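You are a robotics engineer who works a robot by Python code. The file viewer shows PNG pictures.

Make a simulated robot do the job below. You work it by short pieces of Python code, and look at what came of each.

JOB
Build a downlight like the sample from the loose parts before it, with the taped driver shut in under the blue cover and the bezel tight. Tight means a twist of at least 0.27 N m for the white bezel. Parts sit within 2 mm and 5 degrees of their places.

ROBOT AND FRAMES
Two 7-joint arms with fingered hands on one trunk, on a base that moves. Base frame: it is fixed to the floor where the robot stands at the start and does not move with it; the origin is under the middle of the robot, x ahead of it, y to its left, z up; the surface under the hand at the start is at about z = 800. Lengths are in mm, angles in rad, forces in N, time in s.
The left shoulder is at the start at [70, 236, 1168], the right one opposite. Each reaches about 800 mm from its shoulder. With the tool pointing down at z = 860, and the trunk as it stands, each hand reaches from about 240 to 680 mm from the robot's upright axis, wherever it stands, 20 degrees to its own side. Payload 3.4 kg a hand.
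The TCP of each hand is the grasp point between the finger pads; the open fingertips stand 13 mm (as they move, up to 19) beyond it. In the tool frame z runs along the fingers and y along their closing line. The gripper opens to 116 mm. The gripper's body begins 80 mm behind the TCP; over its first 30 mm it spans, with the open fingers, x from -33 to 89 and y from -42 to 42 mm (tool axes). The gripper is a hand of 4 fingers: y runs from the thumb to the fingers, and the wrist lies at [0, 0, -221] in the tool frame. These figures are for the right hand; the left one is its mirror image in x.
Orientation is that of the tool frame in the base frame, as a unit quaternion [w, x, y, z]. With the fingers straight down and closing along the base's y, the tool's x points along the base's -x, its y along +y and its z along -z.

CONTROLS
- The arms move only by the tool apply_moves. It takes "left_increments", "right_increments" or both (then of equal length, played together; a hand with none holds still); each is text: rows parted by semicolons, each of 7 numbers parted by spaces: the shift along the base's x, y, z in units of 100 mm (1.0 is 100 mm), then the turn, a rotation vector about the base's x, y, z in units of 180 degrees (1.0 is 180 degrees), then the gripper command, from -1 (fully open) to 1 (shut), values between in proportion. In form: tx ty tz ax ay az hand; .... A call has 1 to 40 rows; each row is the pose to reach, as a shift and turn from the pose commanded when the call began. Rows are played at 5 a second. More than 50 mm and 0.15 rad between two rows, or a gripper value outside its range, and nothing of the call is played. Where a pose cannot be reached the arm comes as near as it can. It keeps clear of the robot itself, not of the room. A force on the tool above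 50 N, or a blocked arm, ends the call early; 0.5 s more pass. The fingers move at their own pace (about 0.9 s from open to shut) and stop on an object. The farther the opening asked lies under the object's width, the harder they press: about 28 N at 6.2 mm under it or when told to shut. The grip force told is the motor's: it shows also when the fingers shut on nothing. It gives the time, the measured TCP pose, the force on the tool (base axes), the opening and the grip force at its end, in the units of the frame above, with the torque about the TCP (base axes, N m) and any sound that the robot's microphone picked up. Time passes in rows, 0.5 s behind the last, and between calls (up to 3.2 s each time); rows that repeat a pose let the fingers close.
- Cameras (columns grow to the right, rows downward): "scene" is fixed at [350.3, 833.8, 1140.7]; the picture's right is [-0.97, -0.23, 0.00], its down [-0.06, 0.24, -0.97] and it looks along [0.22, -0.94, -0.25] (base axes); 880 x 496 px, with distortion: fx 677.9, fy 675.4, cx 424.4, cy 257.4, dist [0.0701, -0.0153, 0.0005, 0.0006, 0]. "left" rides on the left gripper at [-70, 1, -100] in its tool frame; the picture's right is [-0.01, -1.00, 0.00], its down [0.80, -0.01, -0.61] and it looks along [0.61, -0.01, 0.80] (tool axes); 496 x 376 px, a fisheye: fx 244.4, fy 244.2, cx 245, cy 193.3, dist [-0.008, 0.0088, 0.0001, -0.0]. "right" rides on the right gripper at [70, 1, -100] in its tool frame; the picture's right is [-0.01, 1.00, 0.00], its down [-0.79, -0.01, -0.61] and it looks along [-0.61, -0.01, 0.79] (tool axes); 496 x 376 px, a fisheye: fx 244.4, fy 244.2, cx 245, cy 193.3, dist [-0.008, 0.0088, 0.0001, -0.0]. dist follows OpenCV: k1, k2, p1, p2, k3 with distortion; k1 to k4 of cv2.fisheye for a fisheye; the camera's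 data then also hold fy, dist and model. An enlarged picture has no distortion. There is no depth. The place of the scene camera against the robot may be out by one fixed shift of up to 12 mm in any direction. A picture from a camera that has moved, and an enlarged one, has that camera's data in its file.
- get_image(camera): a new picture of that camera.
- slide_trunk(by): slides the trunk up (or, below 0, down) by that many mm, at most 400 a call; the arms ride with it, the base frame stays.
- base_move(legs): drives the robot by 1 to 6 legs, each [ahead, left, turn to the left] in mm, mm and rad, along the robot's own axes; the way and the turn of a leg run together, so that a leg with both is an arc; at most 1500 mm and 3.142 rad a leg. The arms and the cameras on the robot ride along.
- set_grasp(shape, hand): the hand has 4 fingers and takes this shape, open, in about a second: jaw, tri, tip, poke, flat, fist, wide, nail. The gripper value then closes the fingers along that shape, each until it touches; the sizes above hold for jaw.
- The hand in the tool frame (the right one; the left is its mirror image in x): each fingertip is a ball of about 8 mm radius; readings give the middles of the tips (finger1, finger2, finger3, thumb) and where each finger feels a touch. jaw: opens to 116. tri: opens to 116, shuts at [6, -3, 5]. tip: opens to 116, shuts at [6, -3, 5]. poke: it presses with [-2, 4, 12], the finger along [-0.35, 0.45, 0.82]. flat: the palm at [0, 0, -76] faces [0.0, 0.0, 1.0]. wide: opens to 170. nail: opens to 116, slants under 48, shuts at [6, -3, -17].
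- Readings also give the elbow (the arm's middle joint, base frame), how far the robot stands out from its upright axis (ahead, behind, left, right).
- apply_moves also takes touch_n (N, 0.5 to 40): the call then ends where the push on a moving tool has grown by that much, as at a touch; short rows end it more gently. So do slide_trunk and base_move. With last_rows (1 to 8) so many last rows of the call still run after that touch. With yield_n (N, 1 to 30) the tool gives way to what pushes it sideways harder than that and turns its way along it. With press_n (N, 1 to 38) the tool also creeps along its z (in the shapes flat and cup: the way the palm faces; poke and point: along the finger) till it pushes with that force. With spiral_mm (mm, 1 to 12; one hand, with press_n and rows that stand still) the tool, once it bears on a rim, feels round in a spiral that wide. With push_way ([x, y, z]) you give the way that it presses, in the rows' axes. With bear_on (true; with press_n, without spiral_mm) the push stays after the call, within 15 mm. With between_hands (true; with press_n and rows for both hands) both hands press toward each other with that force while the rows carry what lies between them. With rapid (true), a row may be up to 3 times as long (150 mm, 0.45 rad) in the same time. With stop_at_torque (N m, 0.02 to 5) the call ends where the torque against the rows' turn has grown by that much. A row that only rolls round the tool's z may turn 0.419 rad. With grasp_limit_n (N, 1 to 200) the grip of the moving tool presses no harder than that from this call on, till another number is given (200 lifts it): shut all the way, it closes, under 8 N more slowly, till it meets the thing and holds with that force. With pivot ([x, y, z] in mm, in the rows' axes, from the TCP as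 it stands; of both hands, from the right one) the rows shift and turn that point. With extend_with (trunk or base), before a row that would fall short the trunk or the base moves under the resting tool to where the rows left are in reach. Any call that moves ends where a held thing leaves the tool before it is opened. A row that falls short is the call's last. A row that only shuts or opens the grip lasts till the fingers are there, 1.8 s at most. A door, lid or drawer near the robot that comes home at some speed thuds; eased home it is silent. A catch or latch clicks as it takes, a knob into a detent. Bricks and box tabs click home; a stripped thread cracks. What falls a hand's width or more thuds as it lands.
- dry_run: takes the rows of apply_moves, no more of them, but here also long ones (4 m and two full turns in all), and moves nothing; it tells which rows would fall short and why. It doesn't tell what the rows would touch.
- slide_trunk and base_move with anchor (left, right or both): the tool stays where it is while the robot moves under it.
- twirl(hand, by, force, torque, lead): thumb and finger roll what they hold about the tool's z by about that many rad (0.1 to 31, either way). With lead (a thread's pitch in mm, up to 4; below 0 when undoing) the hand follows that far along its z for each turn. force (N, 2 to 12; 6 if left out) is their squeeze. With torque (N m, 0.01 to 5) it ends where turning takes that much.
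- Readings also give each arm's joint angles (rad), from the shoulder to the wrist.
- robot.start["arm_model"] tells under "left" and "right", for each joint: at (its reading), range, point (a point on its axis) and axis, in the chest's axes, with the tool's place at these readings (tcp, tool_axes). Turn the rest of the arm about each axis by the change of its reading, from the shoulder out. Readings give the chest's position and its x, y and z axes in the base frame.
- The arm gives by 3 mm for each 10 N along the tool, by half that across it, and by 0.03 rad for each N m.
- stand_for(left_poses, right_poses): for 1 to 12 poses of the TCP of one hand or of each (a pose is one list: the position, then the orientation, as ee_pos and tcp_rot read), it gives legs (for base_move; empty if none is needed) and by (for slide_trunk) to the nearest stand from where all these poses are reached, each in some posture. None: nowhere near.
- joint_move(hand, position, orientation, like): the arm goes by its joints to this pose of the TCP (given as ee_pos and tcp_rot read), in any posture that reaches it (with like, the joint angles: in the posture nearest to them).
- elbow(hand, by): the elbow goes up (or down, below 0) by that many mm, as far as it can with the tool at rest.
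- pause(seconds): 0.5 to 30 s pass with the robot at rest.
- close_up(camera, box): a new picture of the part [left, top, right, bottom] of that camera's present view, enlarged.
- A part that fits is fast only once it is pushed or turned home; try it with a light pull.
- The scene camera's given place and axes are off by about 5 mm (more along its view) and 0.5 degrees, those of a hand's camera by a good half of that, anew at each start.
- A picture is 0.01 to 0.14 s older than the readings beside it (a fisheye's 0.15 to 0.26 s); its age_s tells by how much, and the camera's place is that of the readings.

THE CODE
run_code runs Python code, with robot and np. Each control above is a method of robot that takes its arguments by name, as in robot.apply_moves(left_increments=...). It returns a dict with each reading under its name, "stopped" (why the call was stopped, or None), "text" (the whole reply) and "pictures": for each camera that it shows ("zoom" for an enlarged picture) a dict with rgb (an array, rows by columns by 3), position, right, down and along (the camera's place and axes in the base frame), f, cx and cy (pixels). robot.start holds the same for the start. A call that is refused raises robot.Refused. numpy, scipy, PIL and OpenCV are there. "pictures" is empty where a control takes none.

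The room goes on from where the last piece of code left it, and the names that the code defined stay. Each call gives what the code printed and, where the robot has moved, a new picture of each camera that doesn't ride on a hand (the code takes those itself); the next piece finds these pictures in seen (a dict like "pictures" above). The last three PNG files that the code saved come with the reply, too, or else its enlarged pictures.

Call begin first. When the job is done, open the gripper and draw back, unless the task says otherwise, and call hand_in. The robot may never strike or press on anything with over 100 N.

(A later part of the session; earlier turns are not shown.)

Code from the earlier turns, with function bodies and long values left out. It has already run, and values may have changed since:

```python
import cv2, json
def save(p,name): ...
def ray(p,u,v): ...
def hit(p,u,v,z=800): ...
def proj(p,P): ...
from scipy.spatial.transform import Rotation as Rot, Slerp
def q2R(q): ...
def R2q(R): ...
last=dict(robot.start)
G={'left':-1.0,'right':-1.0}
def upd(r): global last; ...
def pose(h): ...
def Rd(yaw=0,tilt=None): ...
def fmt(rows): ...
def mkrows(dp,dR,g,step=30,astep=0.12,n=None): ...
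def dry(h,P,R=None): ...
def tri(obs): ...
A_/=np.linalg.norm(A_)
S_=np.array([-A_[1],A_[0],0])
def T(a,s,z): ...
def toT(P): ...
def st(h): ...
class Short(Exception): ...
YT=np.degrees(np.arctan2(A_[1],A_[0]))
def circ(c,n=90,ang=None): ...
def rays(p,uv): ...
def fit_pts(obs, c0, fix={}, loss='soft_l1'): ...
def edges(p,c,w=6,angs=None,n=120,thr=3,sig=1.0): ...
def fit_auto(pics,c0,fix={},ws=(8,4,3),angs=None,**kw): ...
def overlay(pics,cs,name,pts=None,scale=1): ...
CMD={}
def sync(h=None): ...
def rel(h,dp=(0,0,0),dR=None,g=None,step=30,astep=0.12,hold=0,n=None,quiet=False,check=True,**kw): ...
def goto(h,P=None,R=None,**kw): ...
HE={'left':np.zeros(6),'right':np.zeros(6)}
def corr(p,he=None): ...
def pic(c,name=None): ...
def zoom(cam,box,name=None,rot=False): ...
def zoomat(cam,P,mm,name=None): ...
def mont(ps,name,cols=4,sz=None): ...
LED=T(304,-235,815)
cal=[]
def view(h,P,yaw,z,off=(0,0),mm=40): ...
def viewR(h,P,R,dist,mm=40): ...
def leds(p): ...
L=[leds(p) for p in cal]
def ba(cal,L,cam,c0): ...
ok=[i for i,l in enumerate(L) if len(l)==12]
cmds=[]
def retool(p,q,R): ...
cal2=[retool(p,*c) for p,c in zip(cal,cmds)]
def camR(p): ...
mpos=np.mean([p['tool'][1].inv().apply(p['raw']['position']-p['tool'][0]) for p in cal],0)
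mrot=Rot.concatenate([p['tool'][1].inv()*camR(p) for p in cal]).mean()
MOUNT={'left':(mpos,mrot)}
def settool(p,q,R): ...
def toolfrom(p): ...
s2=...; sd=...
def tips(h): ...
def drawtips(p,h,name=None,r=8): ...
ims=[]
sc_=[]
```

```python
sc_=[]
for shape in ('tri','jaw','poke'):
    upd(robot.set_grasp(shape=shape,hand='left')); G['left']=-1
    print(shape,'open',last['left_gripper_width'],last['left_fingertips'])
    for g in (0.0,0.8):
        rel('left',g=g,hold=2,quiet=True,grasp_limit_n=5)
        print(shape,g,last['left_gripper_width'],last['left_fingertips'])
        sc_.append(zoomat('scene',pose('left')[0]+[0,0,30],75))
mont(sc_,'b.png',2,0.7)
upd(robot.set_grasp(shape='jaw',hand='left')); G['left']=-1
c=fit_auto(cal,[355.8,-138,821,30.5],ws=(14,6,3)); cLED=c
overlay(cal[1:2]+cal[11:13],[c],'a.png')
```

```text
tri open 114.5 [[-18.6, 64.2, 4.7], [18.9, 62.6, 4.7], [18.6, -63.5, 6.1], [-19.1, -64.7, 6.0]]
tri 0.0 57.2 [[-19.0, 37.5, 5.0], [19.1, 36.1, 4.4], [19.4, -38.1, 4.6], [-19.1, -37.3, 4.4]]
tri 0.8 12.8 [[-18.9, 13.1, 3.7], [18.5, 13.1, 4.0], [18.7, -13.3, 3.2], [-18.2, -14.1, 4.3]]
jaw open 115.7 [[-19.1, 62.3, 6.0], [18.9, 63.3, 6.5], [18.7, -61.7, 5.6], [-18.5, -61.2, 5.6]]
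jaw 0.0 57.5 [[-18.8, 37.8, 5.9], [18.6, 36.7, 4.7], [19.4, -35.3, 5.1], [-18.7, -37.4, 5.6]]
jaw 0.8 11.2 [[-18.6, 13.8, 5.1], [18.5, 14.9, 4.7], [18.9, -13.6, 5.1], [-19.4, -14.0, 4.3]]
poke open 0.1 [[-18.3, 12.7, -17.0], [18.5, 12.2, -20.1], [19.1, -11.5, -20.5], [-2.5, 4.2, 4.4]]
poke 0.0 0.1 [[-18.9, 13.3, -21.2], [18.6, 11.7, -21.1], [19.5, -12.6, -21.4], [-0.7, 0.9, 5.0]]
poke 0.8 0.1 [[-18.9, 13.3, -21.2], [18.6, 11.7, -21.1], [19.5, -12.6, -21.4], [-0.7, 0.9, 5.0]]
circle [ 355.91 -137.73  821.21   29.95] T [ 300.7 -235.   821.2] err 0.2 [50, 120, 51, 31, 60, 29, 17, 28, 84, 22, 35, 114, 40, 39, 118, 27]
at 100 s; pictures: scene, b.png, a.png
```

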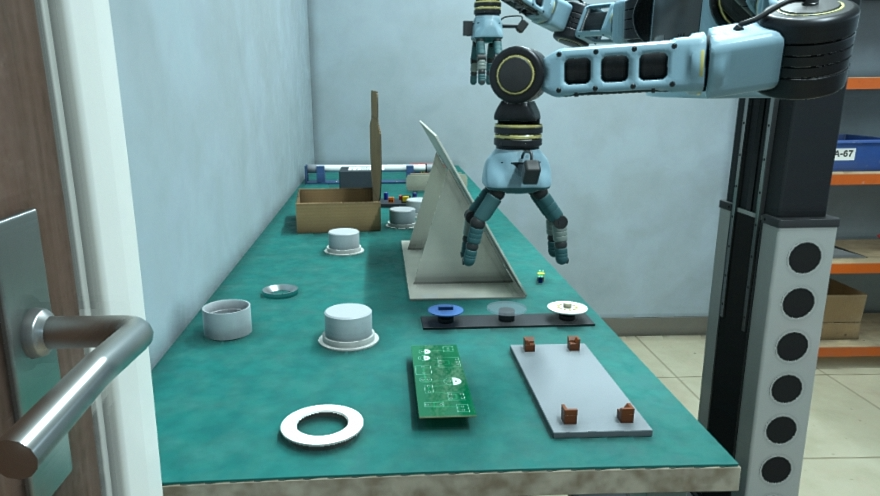

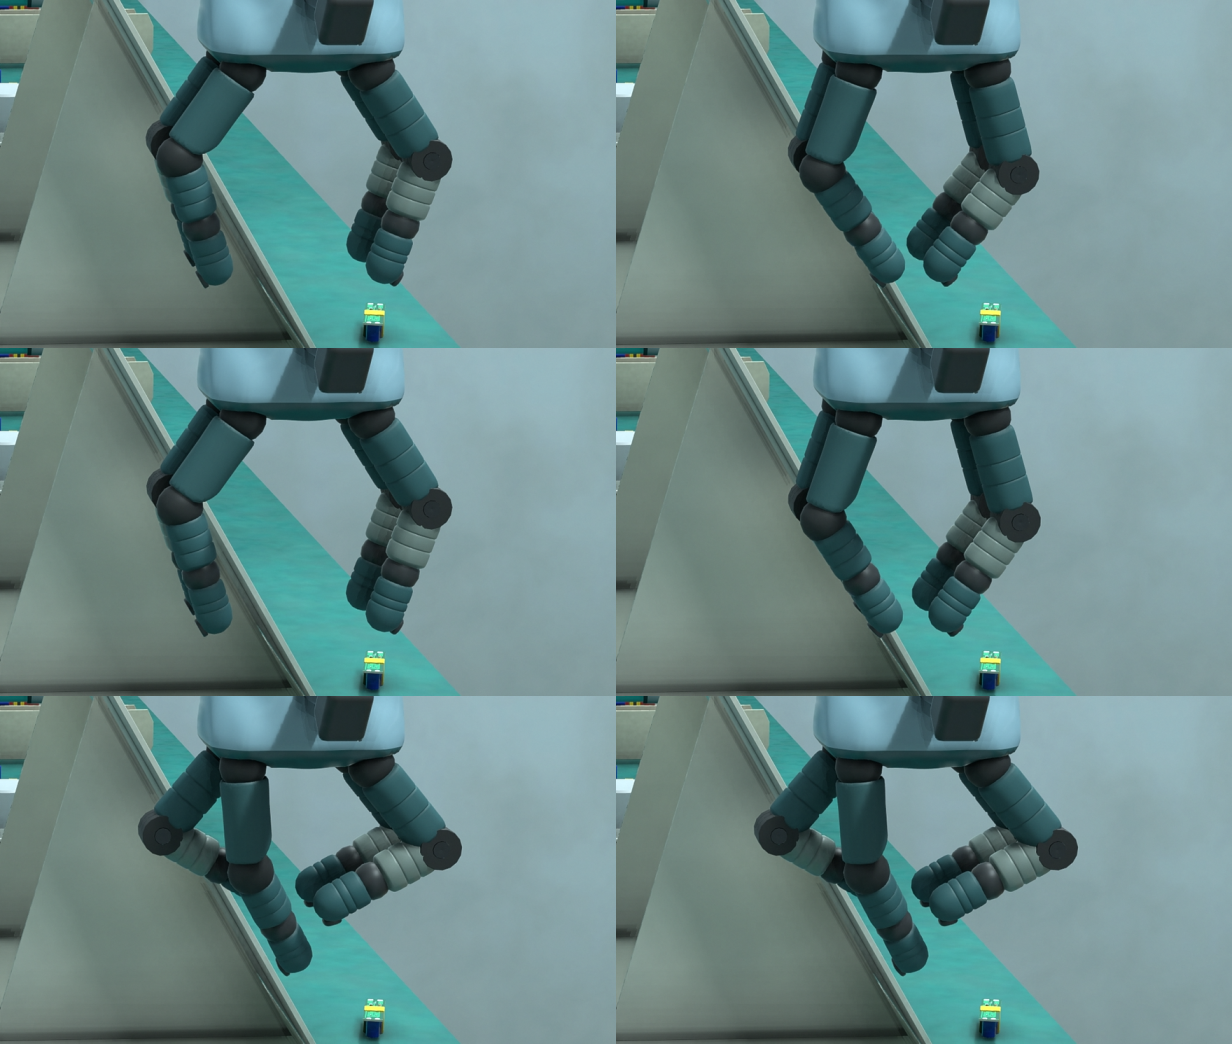

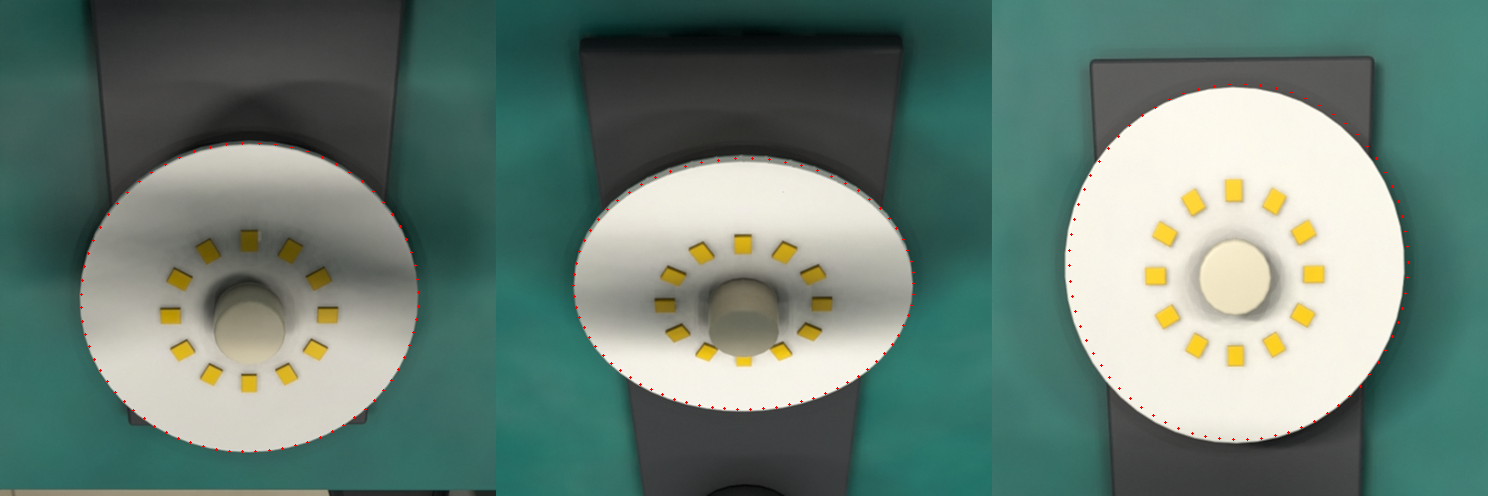

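```python
BLUE=T(480,-235,820); LENS=T(390,-235,820)
pb=[];pn=[]
for P,lst in ((LENS,pn),(BLUE,pb)):
    for yaw,z,off in [(90,865,(0,0)),(90,865,(55,0)),(90,855,(-40,0)),(165,865,(0,0))]:
        try: lst.append(view('left',P,yaw,z,off))
        except Short as e: print(e)
mont(pn+pb,'a.png',4,0.8)
zs=zoomat('scene',BLUE,25,'b.png'); zs2=zoomat('scene',LED,25,'c.png')
```

```text
at 114 s; pictures: scene, a.png, b.png, c.png
```

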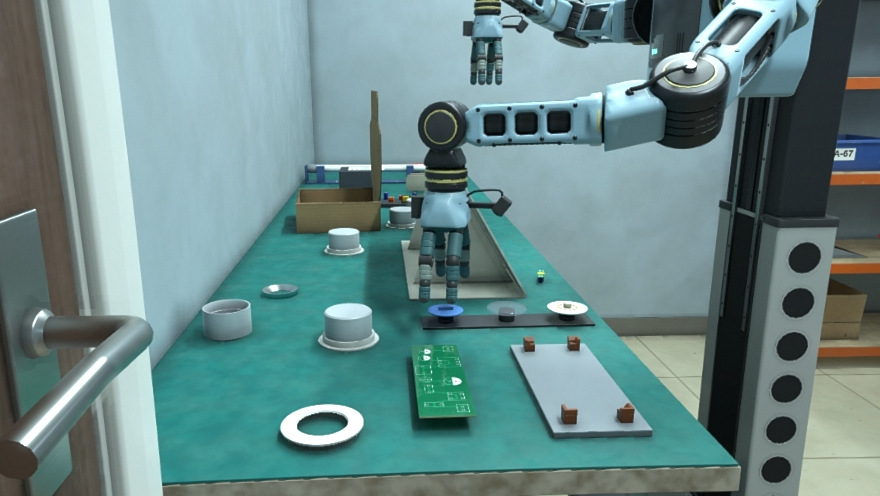

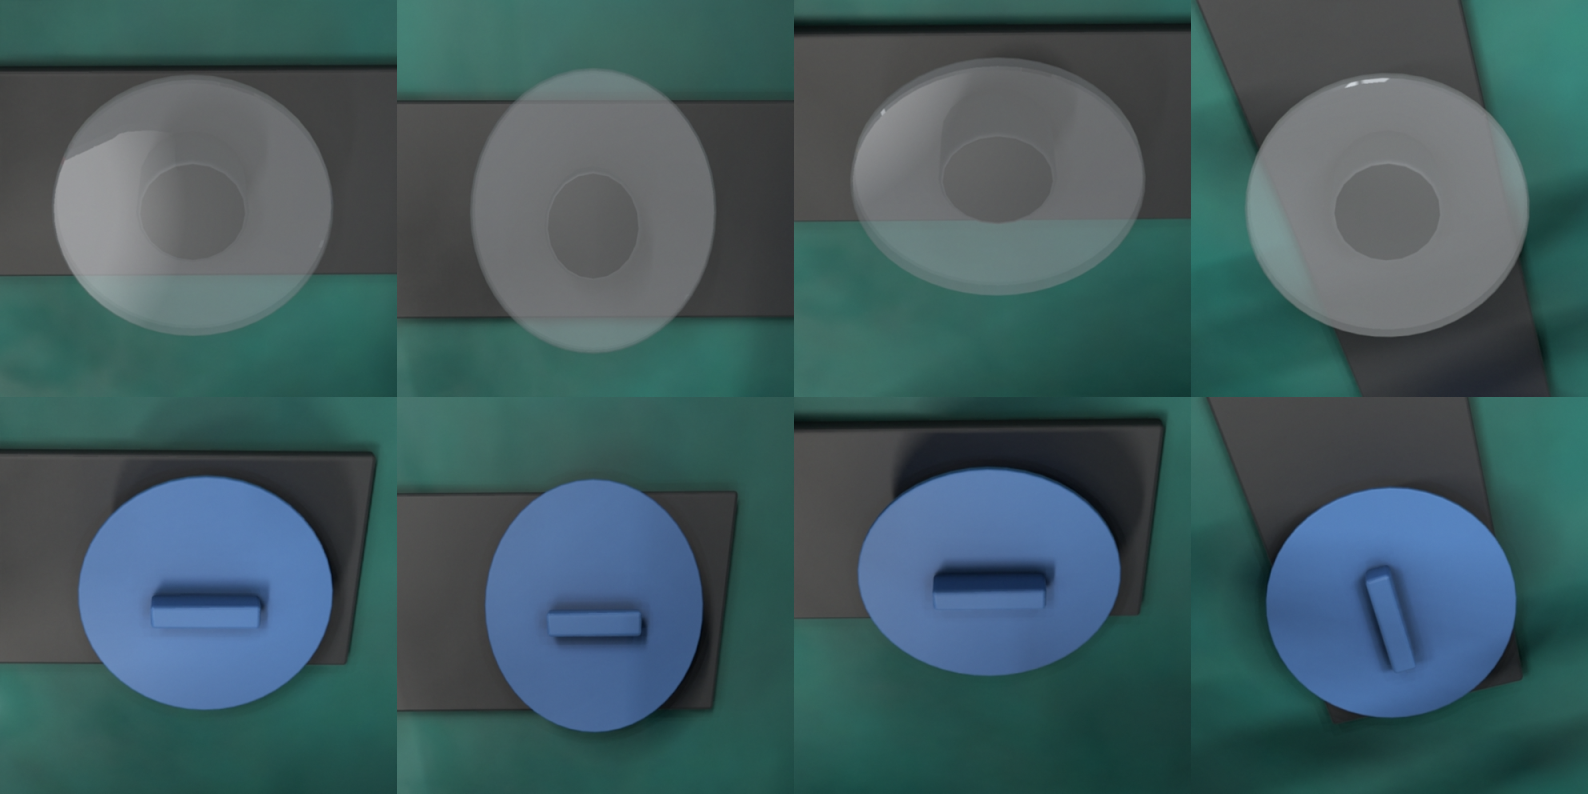

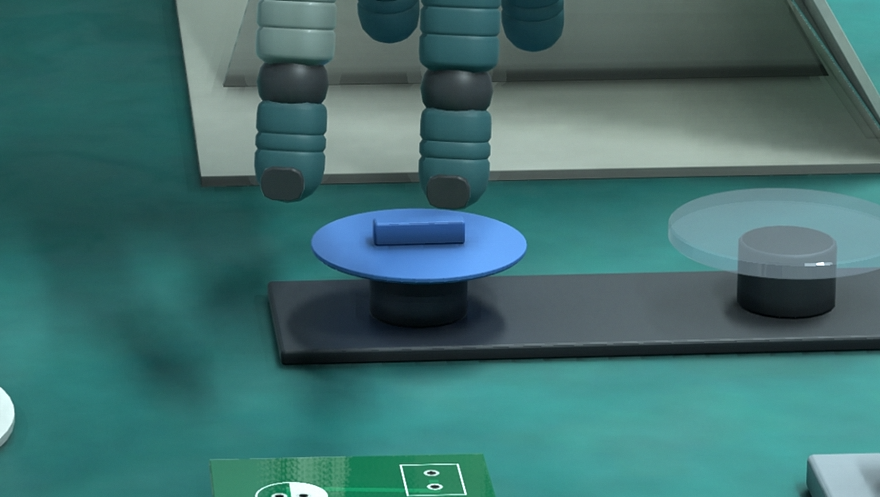

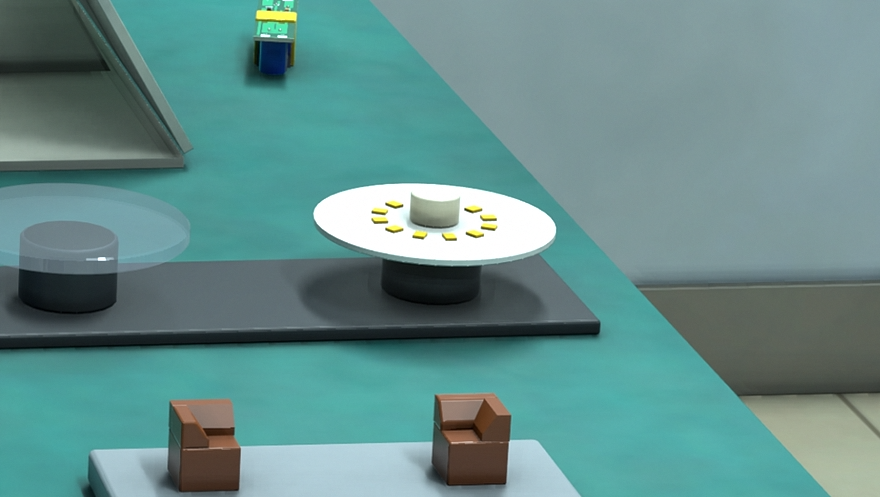

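```python
cBL=fit_auto(pb,list(BLUE)+[28],ws=(25,10,4,3))
cLN=fit_auto(pn,list(T(390,-235,822))+[31],ws=(25,10,4,3),thr=1.5)
k=1/0.8
def m2(i,u,v): return (u-397*(i%4))*k,(v-397*(i//4))*k
for nm,pts in dict(c1=[(4,152,607),(5,548,613),(6,934,591)],c2=[(4,259,607),(5,640,612),(6,1045,591)],c3=[(4,152,627),(5,549,636),(6,935,609)],c4=[(4,258,627),(5,639,635),(6,1043,608)]).items():
    X,r=tri([(pb[i-4],*m2(i,u,v)) for i,u,v in pts]); print(nm,X,toT(X),r)
ck=fit_auto([cal[i] for i in (1,2,4,8,11,12,13,15)],[355.9,-137.7,828.5,6],ws=(8,4,3),thr=1)
overlay(pb[:3],[cBL],'a.png'); overlay([cal[i] for i in (1,11,13)],[ck],'b.png')
goto('left',T(400,-235,930),Rd(YT+90),quiet=True)
DRV=T(295,-448,808)
goto('left',T(290,-330,920),Rd(YT+90))
pd=[zoomat('left',DRV,35)]
mont(pd,'c.png')
```

```text
circle [526.35 -83.41 819.56  27.13] T [ 479.5 -232.5  819.6] err 0.04 [15, 120, 86, 16]
circle [ 440.45 -110.51  823.55   29.99] T [ 389.5 -233.5  823.5] err 0.13 [43, 106, 17, 45]
c1 [515.8 -84.7 826.1] [ 469.1 -230.6  826.1] [1.8 0.7 1.1]
c2 [536.8 -77.9 826.6] [ 491.1 -230.2  826.6] [1.8 0.8 1. ]
c3 [517.1 -89.4 825.8] [ 469.  -235.5  825.8] [1.6 0.6 1. ]
c4 [538.2 -82.6 826.1] [ 491.1 -235.1  826.1] [1.8 0.7 1.1]
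circle [ 355.9  -137.87  828.81    6.06] T [ 300.6 -235.2  828.8] err 0.19 [111, 69, 69, 82, 86, 68, 54, 52]
left pos [ 373.1 -230.7  921.9] z [ 0.001  0.004 -1.   ] y [-0.957 -0.29  -0.002] F [-0.4, 0.5, -0.6] T [-0.02, -0.01, 0.02] w 115.3 gf 0.0 stop None
at 118 s; pictures: scene, a.png, b.png, c.png
```

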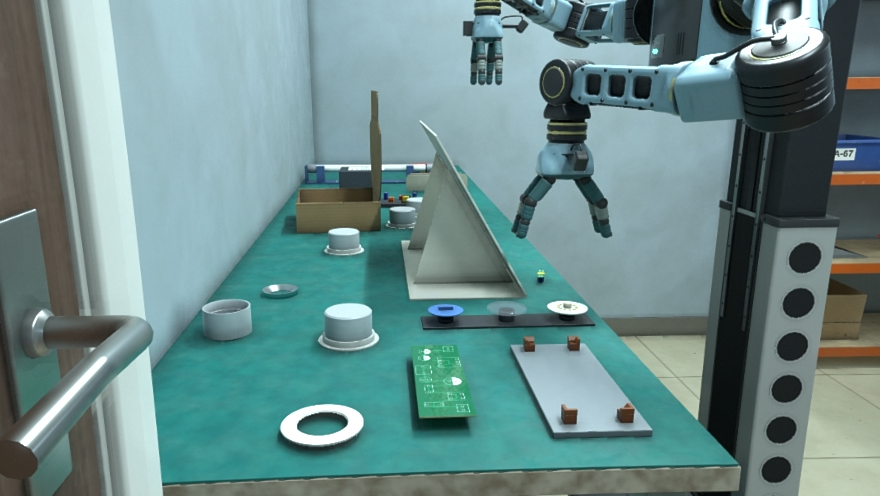

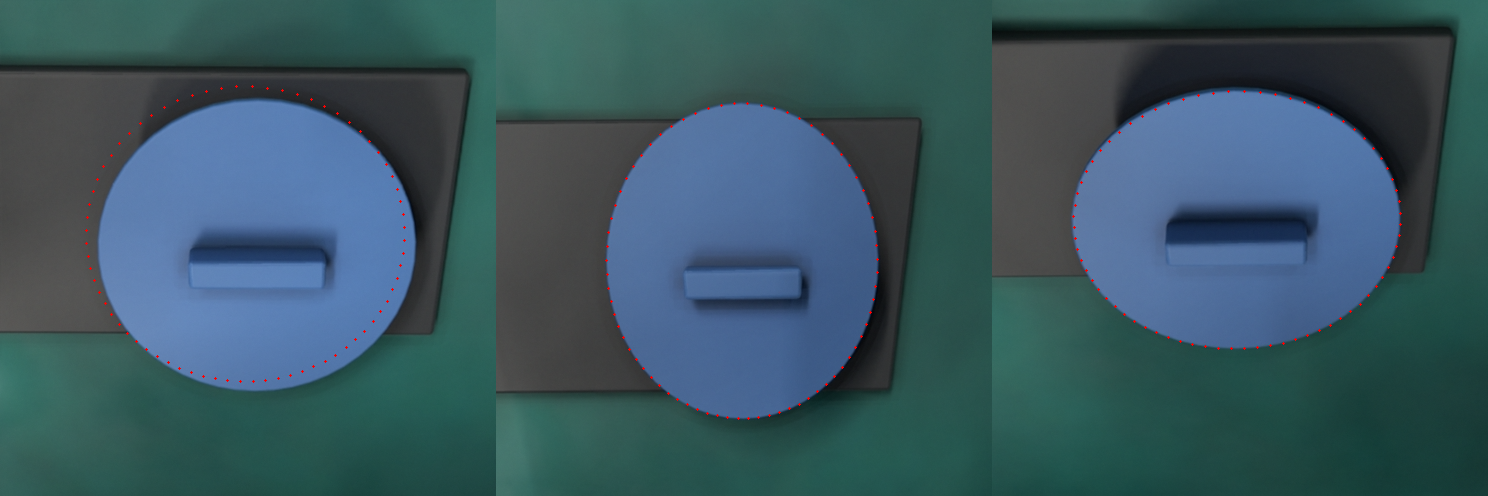

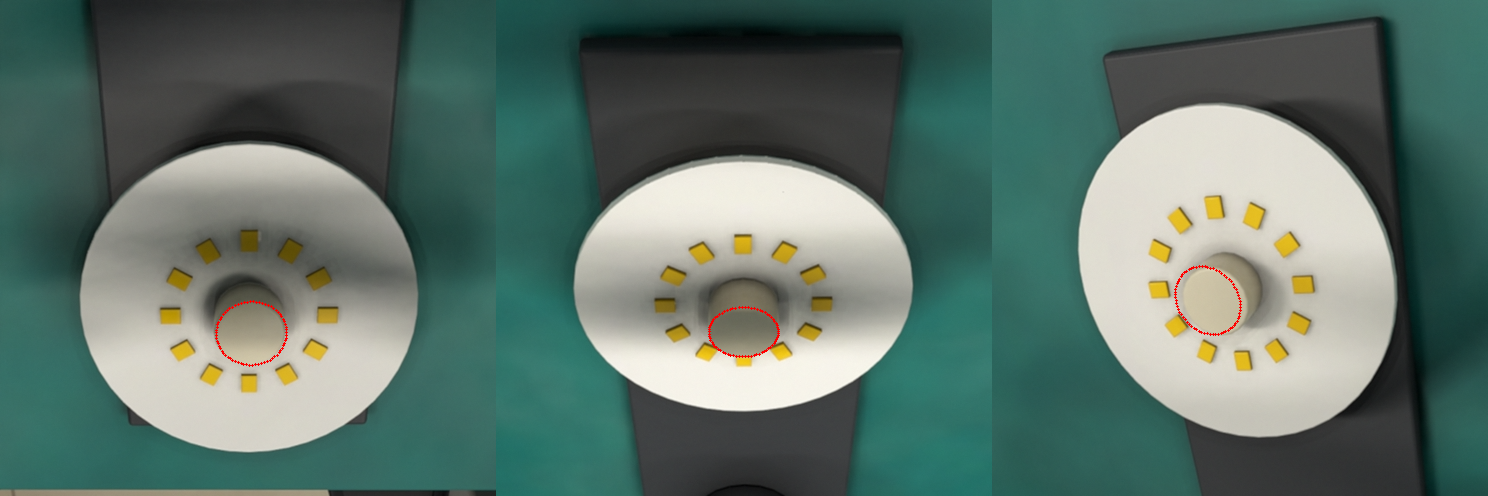

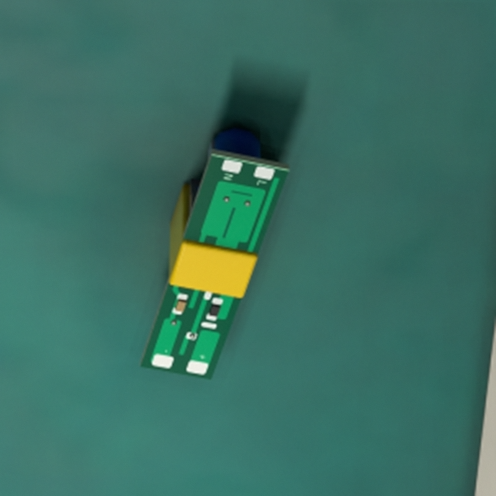

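```python
rel('left',g=0.3,hold=2,quiet=True)
for yaw,z,off in [(100,870,(0,0)),(100,865,(55,0)),(100,860,(-45,0)),(150,875,(0,0)),(180,865,(-30,0))]:
    try: pd.append(view('left',DRV,yaw,z,off,mm=32))
    except Short as e: print(e)
mont(pd,'a.png',3)
zs=zoomat('scene',DRV,20,'b.png')
```

```text
at 129 s; pictures: scene, a.png, b.png
```

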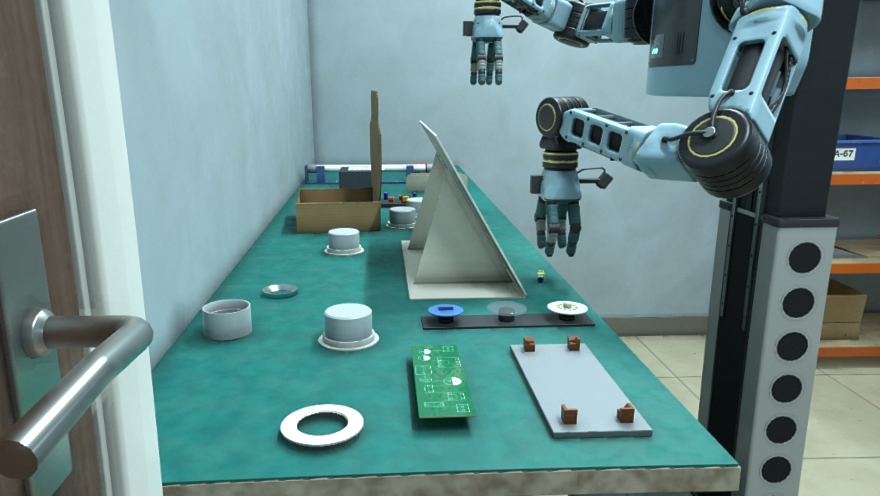

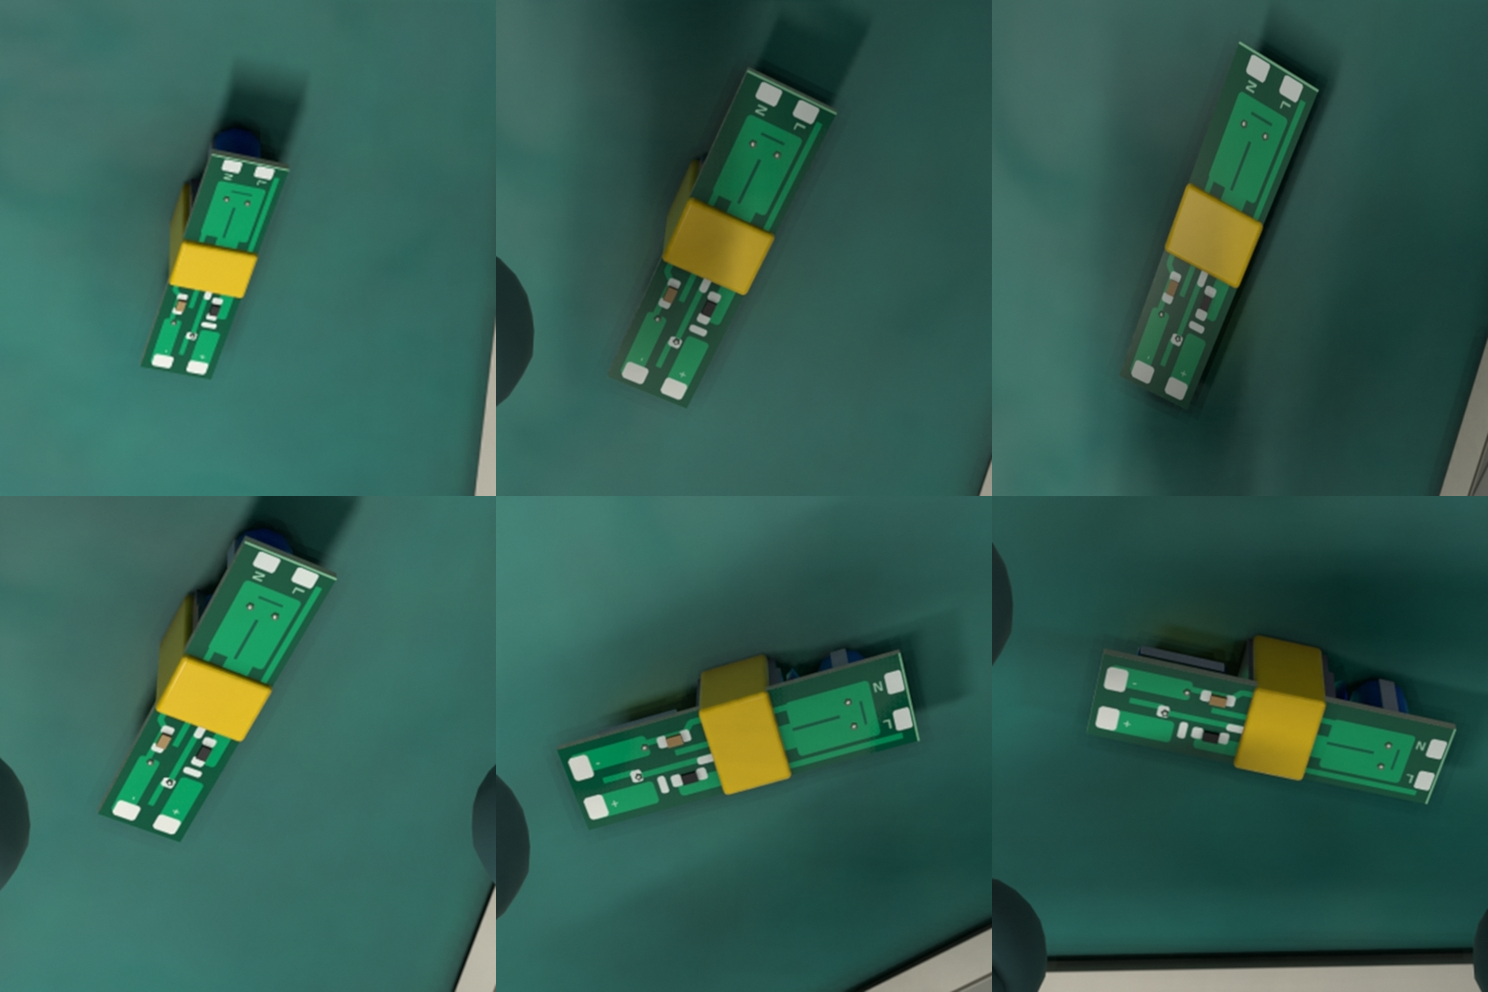

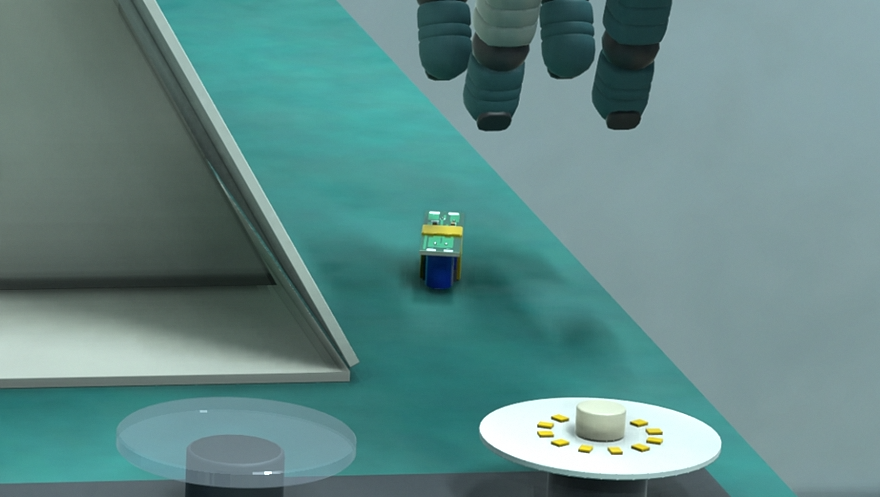

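```python
def m3(i,u,v): return (u-496*(i%3)),(v-496*(i//3))
DC={}
for nm,pts in dict(N=[(0,212,153),(1,748,70),(2,1239,43),(3,245,542),(4,899,652),(5,1454,728)],L=[(0,289,169),(1,836,113),(2,1318,92),(3,336,578),(4,919,741),(5,1427,803)],m=[(0,141,366),(1,611,377),(3,99,813),(4,558,750),(5,1103,652)],p=[(0,211,379),(1,686,407),(2,1187,408),(3,180,841),(4,589,828),(5,1087,731)],
   t1=[(0,183,243),(1,692,200),(2,1188,185),(3,186,658),(4,768,692),(5,1325,702)],t2=[(0,257,256),(1,774,235),(2,1263,225),(3,271,691),(4,791,777),(5,1303,780)],t3=[(0,169,285),(1,663,259),(2,1165,247),(3,156,710),(4,701,708),(5,1252,691)],t4=[(0,243,298),(1,745,294),(2,1238,288),(3,241,741),(4,724,794),(5,1235,767)]).items():
    X,r=tri([(pd[i],*m3(i,u,v)) for i,u,v in pts]); DC[nm]=X; print(nm,X,toT(X),r)
d=(DC['N']+DC['L']-DC['m']-DC['p'])/2; print('len',np.linalg.norm(d),'dir',np.degrees(np.arctan2(d[1],d[0])),'w',np.linalg.norm(DC['N']-DC['L']),np.linalg.norm(DC['t1']-DC['t2']))
dcen=(DC['N']+DC['L']+DC['m']+DC['p'])/4; tcen=(DC['t1']+DC['t2']+DC['t3']+DC['t4'])/4; print(dcen,tcen)
print(tri([(pd[4],*m3(4,766,655)),(pd[5],*m3(5,1317,645))]))
```

```text
N [ 399.2 -318.9  813.2] [ 289.6 -421.   813.2] [3.6 1.1 1.  4.9 2.3 0.9]
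L [ 411.  -318.2  813.6] [ 301.1 -423.7  813.6] [3.6 1.2 0.8 5.  2.4 1.1]
m [ 401.7 -365.   812.5] [ 278.6 -465.8  812.5] [3.  0.9 5.  2.5 0.8]
p [ 412.9 -363.8  813.4] [ 289.7 -467.9  813.4] [3.  1.  1.1 4.8 2.7 0.6]
t1 [ 400.  -336.2  814.1] [ 285.3 -437.8  814.1] [3.5 1.2 1.  4.8 2.3 0.9]
t2 [ 411.6 -335.4  814.5] [ 296.6 -440.4  814.5] [3.3 1.  0.9 4.7 2.6 0.9]
t3 [ 400.3 -345.   814.1] [ 283.  -446.3  814.1] [3.4 1.  1.4 4.9 2.2 0.5]
t4 [ 412.1 -344.4  814.2] [ 294.5 -449.1  814.2] [3.3 1.  1.  4.9 2.7 0.7]
len 45.90495615943887 dir 92.74709076899595 w 11.827510304370916 11.634431657799212
[ 406.2   -341.475  813.175] [ 406.    -340.25   814.225]
(array([ 400.9, -337.1,  798.4]), array([1.5, 1.5]))
at 129 s; pictures: none, as the robot has not moved
```

```python
def tape(p):
    im=p['rgb'].astype(float)
    m=(im.min(2)>150)&(np.ptp(im,axis=2)<30)
    n,lab,stt,cen=cv2.connectedComponentsWithStats(m.astype(np.uint8))
    X=[hit(p,*cen[i],813.2) for i in range(1,n) if 120<stt[i,4]<900]
    X=[x for x in X if 15<np.linalg.norm(x-dcen)<30]
    return toT(np.mean(X,0)),len(X)
for p in pd: print(tape(p), toT(toolfrom(p)[0]))
R=Rd(YT+100); P0=T(293,-420,865)
for d in [(0,-60,0),(0,60,0),(-50,0,0),(0,0,60),(0,-60,0)]:
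    goto('left',P0+T(*d),R,quiet=True)
    goto('left',P0,R,quiet=True,hold=2)
    o=[]
    for k in range(3):
        p=zoomat('left',dcen,32); o.append((tape(p)[0][:2],toT(toolfrom(p)[0]-P0),(toolfrom(p)[1]*R.inv()).as_rotvec().round(3)))
        upd(robot.pause(seconds=0.7))
    print(d); [print('   ',x) for x in o]
```

```text
(array([ 289.5, -448.8,  813.2]), 4) [ 290.5 -329.   921.1]
(array([ 288.1, -451.5,  813.2]), 3) [ 296.6 -446.7  870.8]
(array([ 294.9, -422.6,  813.2]), 2) [ 306.  -500.5  864.5]
(array([ 288.5, -438.4,  813.2]), 4) [ 286.5 -402.2  858.6]
(array([ 291.3, -446.6,  813.2]), 4) [ 296.  -446.9  875.3]
(array([ 289.3, -443.9,  813.2]), 4) [ 265.9 -446.   864.8]
(0, -60, 0)
    (array([ 292.3, -446.5]), array([ 2. ,  0.7, -0.2]), array([-0., -0.,  0.]))
    (array([ 292. , -446.3]), array([ 2. ,  1. , -0.1]), array([ 0., -0.,  0.]))
    (array([ 292. , -446.2]), array([ 1.9,  1. , -0.1]), array([ 0., -0.,  0.]))
(0, 60, 0)
    (array([ 291.1, -446.4]), array([ 1.4, -0.2, -0.5]), array([-0.   ,  0.001, -0.004]))
    (array([ 291.2, -446.6]), array([ 1.6, -0.6, -0.6]), array([-0.001,  0.001, -0.004]))
    (array([ 291.1, -446.6]), array([ 1.6, -0.5, -0.6]), array([-0.001,  0.001, -0.004]))
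(-50, 0, 0)
    (array([ 290.2, -447.9]), array([0.1, 0.8, 0.3]), array([-0.002,  0.001, -0.002]))
    (array([ 289.9, -447.7]), array([0.3, 0.8, 0.1]), array([-0.002, -0.   , -0.002]))
    (array([ 290. , -447.8]), array([0.3, 0.8, 0.1]), array([-0.002, -0.   , -0.002]))
(0, 0, 60)
    (array([ 289.5, -447.1]), array([0.4, 0.3, 0.3]), array([-0.001,  0.001, -0.002]))
    (array([ 289.9, -447.7]), array([0.2, 0.4, 0.2]), array([-0.002, -0.   , -0.002]))
    (array([ 290.1, -447.8]), array([0.3, 0.4, 0.3]), array([-0.002, -0.   , -0.002]))
(0, -60, 0)
    (array([ 290.7, -446.3]), array([0.7, 0.9, 0.2]), array([-0.002,  0.   , -0.002]))
    (array([ 290.4, -446. ]), array([0.6, 1.1, 0.3]), array([-0.002,  0.   , -0.002]))
    (array([ 290.3, -445.9]), array([0.5, 1.2, 0.3]), array([-0.002,  0.   , -0.002]))
at 152 s; pictures: scene, 324_zoom.png, 327_zoom.png, 330_zoom.png
```

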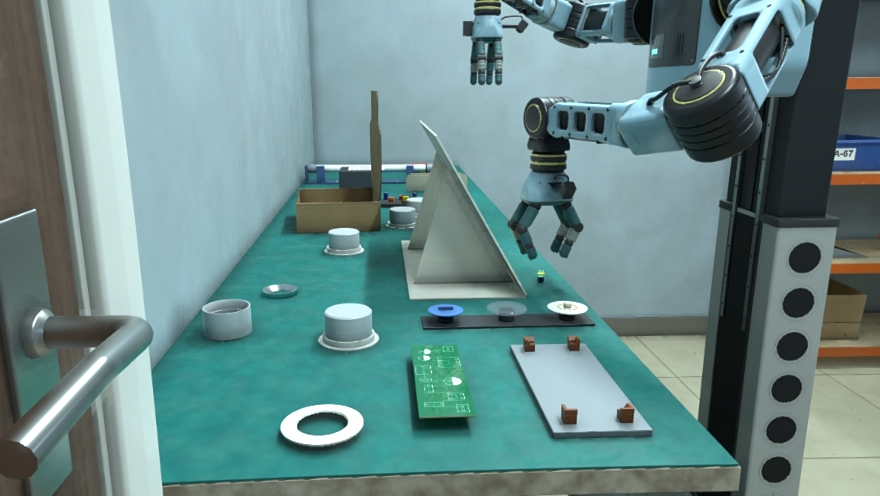

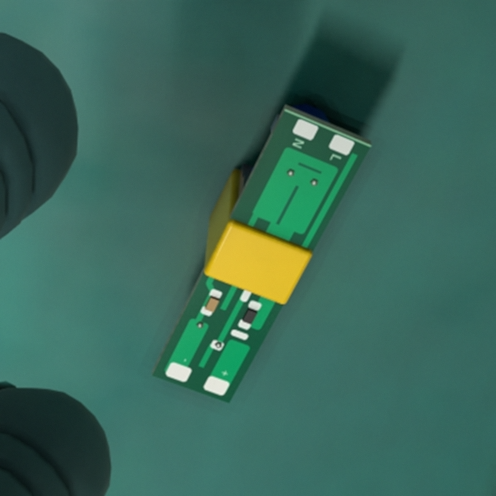

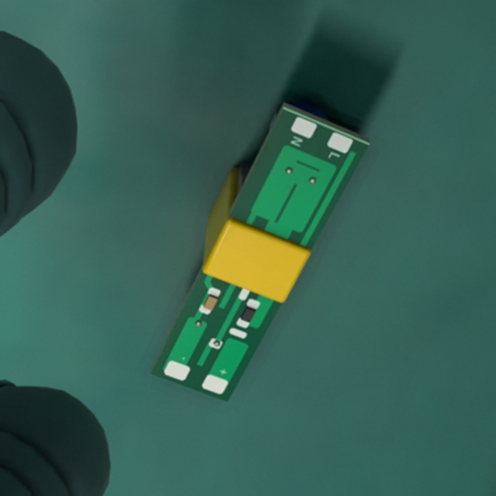

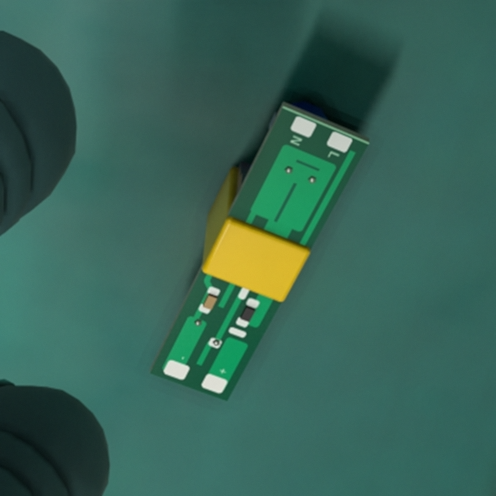

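```python
def settle(t=0.8): upd(robot.pause(seconds=t))
def view(h,P,yaw,z,off=(0,0),mm=40):
    R=Rd(YT+yaw); q=np.array(P,float)+R.apply([off[0],off[1],0]); q[2]=z
    goto(h,q,R,quiet=True); settle(1.2)
    p=zoomat(h,P,mm); p['cmd']=CMD[h]; return p
def viewR(h,P,R,dist,mm=40):
    q=np.array(P,float)-R.apply([0,0,dist]); goto(h,q,R,quiet=True); settle(1.2); p=zoomat(h,P,mm); p['cmd']=CMD[h]; return p
goto('left',T(293,-380,900),Rd(YT+90),quiet=True)
goto('left',T(300,-235,900),Rd(YT+90),g=-0.3,quiet=True)
LED=np.array([355.9,-137.7,821.2])
cal=[]
for yaw,z,off in [(90,850,(0,0)),(90,920,(30,0)),(90,860,(50,-15)),(90,855,(-35,10)),(45,860,(20,15)),(0,930,(0,0)),(0,850,(0,0)),(0,860,(40,0)),(60,850,(10,0)),(135,860,(20,0)),(180,850,(0,0)),(180,920,(30,10)),(180,860,(50,0)),(180,855,(-30,0))]:
    try: cal.append(view('left',LED,yaw,z,off))
    except Short as e: print(yaw,z,off,e)
goto('left',T(304,-235,900),Rd(YT+180),quiet=True)
for ax,an,yaw in [(S_,-25,180),(S_,15,180),(A_,-22,170),(A_,-22,100),(S_,-22,90),(A_,15,90)]:
    try: cal.append(viewR('left',LED,Rot.from_rotvec(ax*np.radians(an))*Rd(YT+yaw),65))
    except Short as e: print(an,yaw,e)
goto('left',T(304,-235,920),Rd(YT+90),quiet=True)
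L=[leds(p) for p in cal]; print([len(l) for l in L]); ok=[i for i,l in enumerate(L) if len(l)==12]
for nm,cc in [('cmd',[settool(p,*p['cmd']) for p in cal]),('pic',[settool(p,*toolfrom(p)) for p in cal])]:
    s2,sd=ba([cc[i] for i in ok],[L[i] for i in ok],'left',LED)
    print(nm,s2.x[:11].round(4),np.sqrt(np.mean(s2.fun**2)))
    print(s2.x[11:].reshape(-1,6).std(0).round(4))
    if nm=='cmd': print(s2.x[11:].reshape(-1,6).round(4)); sc=s2
    else: sp=s2
print(np.mean([toolfrom(p)[0]-p['cmd'][0] for p in cal],0),np.mean([(p['cmd'][1].inv()*toolfrom(p)[1]).as_rotvec() for p in cal],0))
```

```text
[12, 12, 13, 12, 12, 12, 12, 12, 12, 12, 12, 12, 12, 12, 12, 12, 12, 12, 12, 12]
cmd [  -2.0148    0.9411   -1.1608    0.0079   -0.0056    0.0093  355.6556 -138.7042  822.0774   13.5345    0.298 ] 0.4137925993877283
[0.298  0.3585 0.2606 0.0003 0.0005 0.0012]
[[-0.6334  0.3733 -0.1918  0.      0.0001  0.0001]
 [ 0.0969 -0.1176 -0.5389 -0.0002 -0.0002 -0.0001]
 [-0.0959 -0.2177  0.0846 -0.     -0.     -0.    ]
 [-0.1521 -0.4492  0.0213 -0.0002  0.0002  0.0006]
 [-0.0669  0.2289  0.1388  0.0007  0.0003  0.0016]
 [ 0.5179  0.0931  0.3017  0.0003  0.0002  0.0016]
 [-0.5764  0.2067  0.2129  0.0003  0.0003  0.0018]
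 [ 0.5112  0.0159 -0.2272 -0.0001 -0.0003 -0.0002]
 [ 0.3227  0.1356  0.0314  0.0001 -0.0003 -0.0003]
 [-0.1361  0.3204 -0.1723  0.0005  0.0002 -0.0016]
 [-0.2374  0.0706  0.0354  0.0003  0.0005 -0.0016]
 [-0.2213  0.1384  0.412   0.0002  0.0004 -0.0019]
 [-0.0014 -1.1381  0.5861  0.0002 -0.0007 -0.0018]
 [ 0.1662  0.4244 -0.3318  0.0003  0.0017 -0.0006]
 [-0.0423 -0.271   0.0789 -0.0004  0.      0.0014]
 [ 0.1114  0.3365  0.0427 -0.0001  0.0002  0.0017]
 [ 0.2961 -0.0417 -0.1898  0.001   0.0001  0.0007]
 [-0.0034  0.1913 -0.201   0.0003 -0.     -0.0008]
 [ 0.1442 -0.2998 -0.0929 -0.0003 -0.0002 -0.0008]]
pic [  -1.9362    0.7753   -1.5065    0.0076   -0.0085    0.0053  355.9536 -137.4165  822.021    13.5416    0.3016] 0.429369060517424
[0.5511 0.4137 0.3507 0.0003 0.0005 0.0004]
[ 0.25516493  0.97110981 -0.05969588] [-0.00019427  0.00022523  0.00048241]
at 213 s; pictures: scene, 428_zoom.png, 433_zoom.png, 438_zoom.png
```

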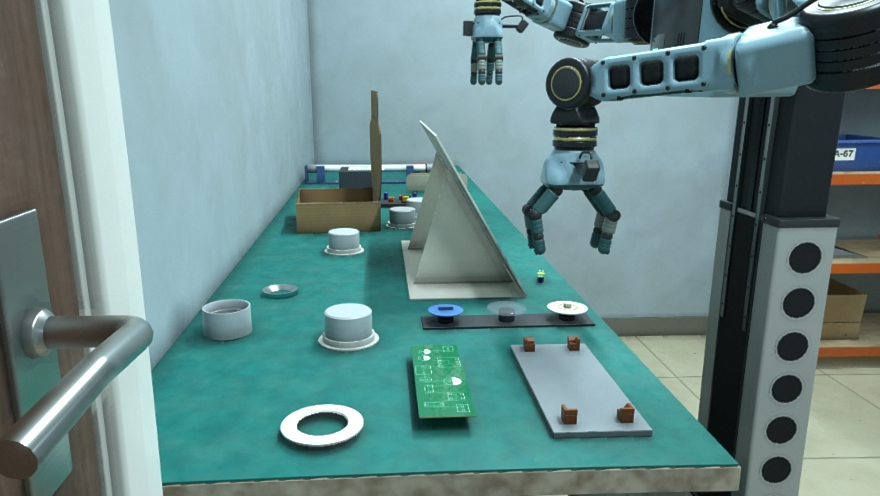

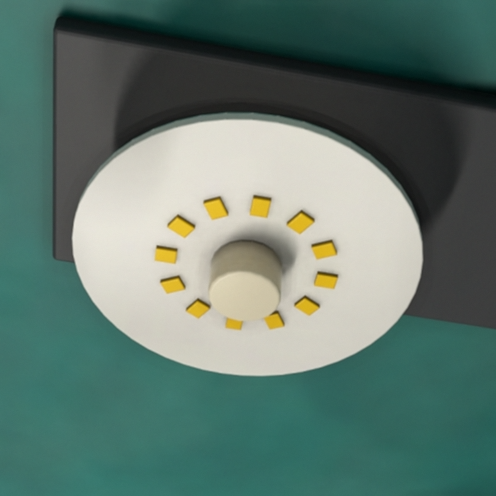

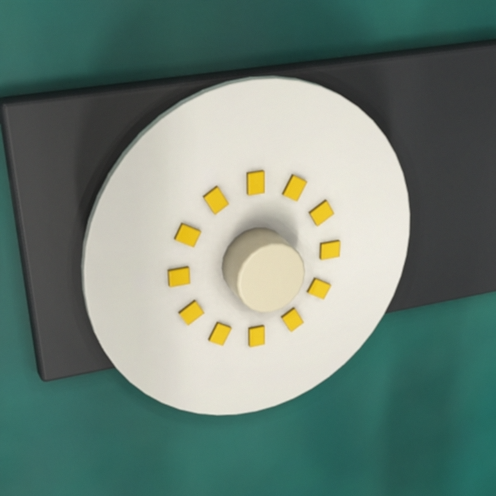

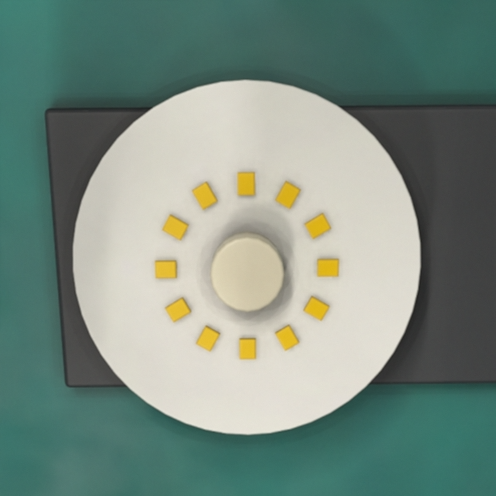

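```python
HE['left']=np.array([-1.96,0.82,-1.4,0.0077,-0.008,0.006])
CMD['left']=(CMD['left'][0]+np.array([0.26,0.97,-0.06]),CMD['left'][1])
NF={'left':8,'right':1}; FREE={'left':True,'right':True}
def sync(h=None):
    for k in ([h] if h else ['left','right']): CMD[k]=pose(k); NF[k]=0
def settle(t=1.0,filt=True):
    upd(robot.pause(seconds=t))
    for h in ('left','right'):
        if not filt or LASTP.get(h)==tuple(last[h+'_ee_pos']): continue
        LASTP[h]=tuple(last[h+'_ee_pos'])
        if np.linalg.norm(last[h+'_wrist_force'])>2.5: continue
        NF[h]=min(NF[h]+1,10); p,R=pose(h); q,Q=CMD[h]
        CMD[h]=(q+(p-q)/NF[h], Rot.from_rotvec((R*Q.inv()).as_rotvec()/NF[h])*Q)
LASTP={}
_zoom=zoom
def zoom(cam,box,name=None,rot=False):
    p=_zoom(cam,box,name,rot)
    if cam in MOUNT:
        q,R=toolfrom(p)
        if np.linalg.norm(q-CMD[cam][0])<2.5: q=0.4*q+0.6*CMD[cam][0]
        p=settool(p,q,R)
    return p
cal=[settool(p,0.4*toolfrom(p)[0]+0.6*(p['cmd'][0]+[0.26,0.97,-0.06]),toolfrom(p)[1]) for p in cal]
cLED=fit_auto(cal,[355.9,-137.7,821.3,29],ws=(10,6,4))
ck=fit_auto(cal,[355.9,-137.7,828.5,6],ws=(8,4,3),thr=1)
pb=[];pn=[]
for P,lst in ((LENS,pn),(BLUE,pb)):
    for yaw,z,off in [(90,865,(0,0)),(90,865,(55,0)),(90,855,(-40,0)),(165,865,(0,0))]:
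        lst.append(view('left',P,yaw,z,off))
cBL=fit_auto(pb,list(BLUE)+[26.5],ws=(25,10,5,4))
cLN=fit_auto(pn,list(T(390,-235,822))+[29],ws=(25,10,5,4),thr=1.5)
overlay(pb,[cBL],'a.png'); overlay(pn,[cLN],'b.png')
goto('left',T(400,-200,960),Rd(YT+165))
```

```text
circle [ 355.9  -137.55  821.25   29.16] T [ 300.7 -234.8  821.3] err 0.14 [62, 120, 120, 89, 120, 120, 92, 68, 94, 101, 120, 120, 120, 67, 117, 120, 116, 117, 85, 120]
circle [ 355.89 -137.53  828.49    5.79] T [ 300.7 -234.8  828.5] err 0.12 [43, 120, 118, 53, 92, 116, 77, 43, 57, 72, 107, 120, 115, 47, 107, 120, 116, 115, 75, 120]
circle [527.48 -84.23 822.44  25.86] T [ 480.4 -233.6  822.4] err 0.15 [86, 116, 120, 120]
circle [ 441.94 -110.59  822.34   29.26] T [ 390.9 -234.   822.3] err 0.15 [85, 120, 72, 113]
left pos [440.  -75.1 959.1] z [-0.     0.004 -1.   ] y [ 0.032 -0.999 -0.004] F [-0.7, 0.3, -0.1] T [0.03, -0.02, -0.04] w 74.6 gf 0.1 stop None
at 238 s; pictures: scene, a.png, b.png
```

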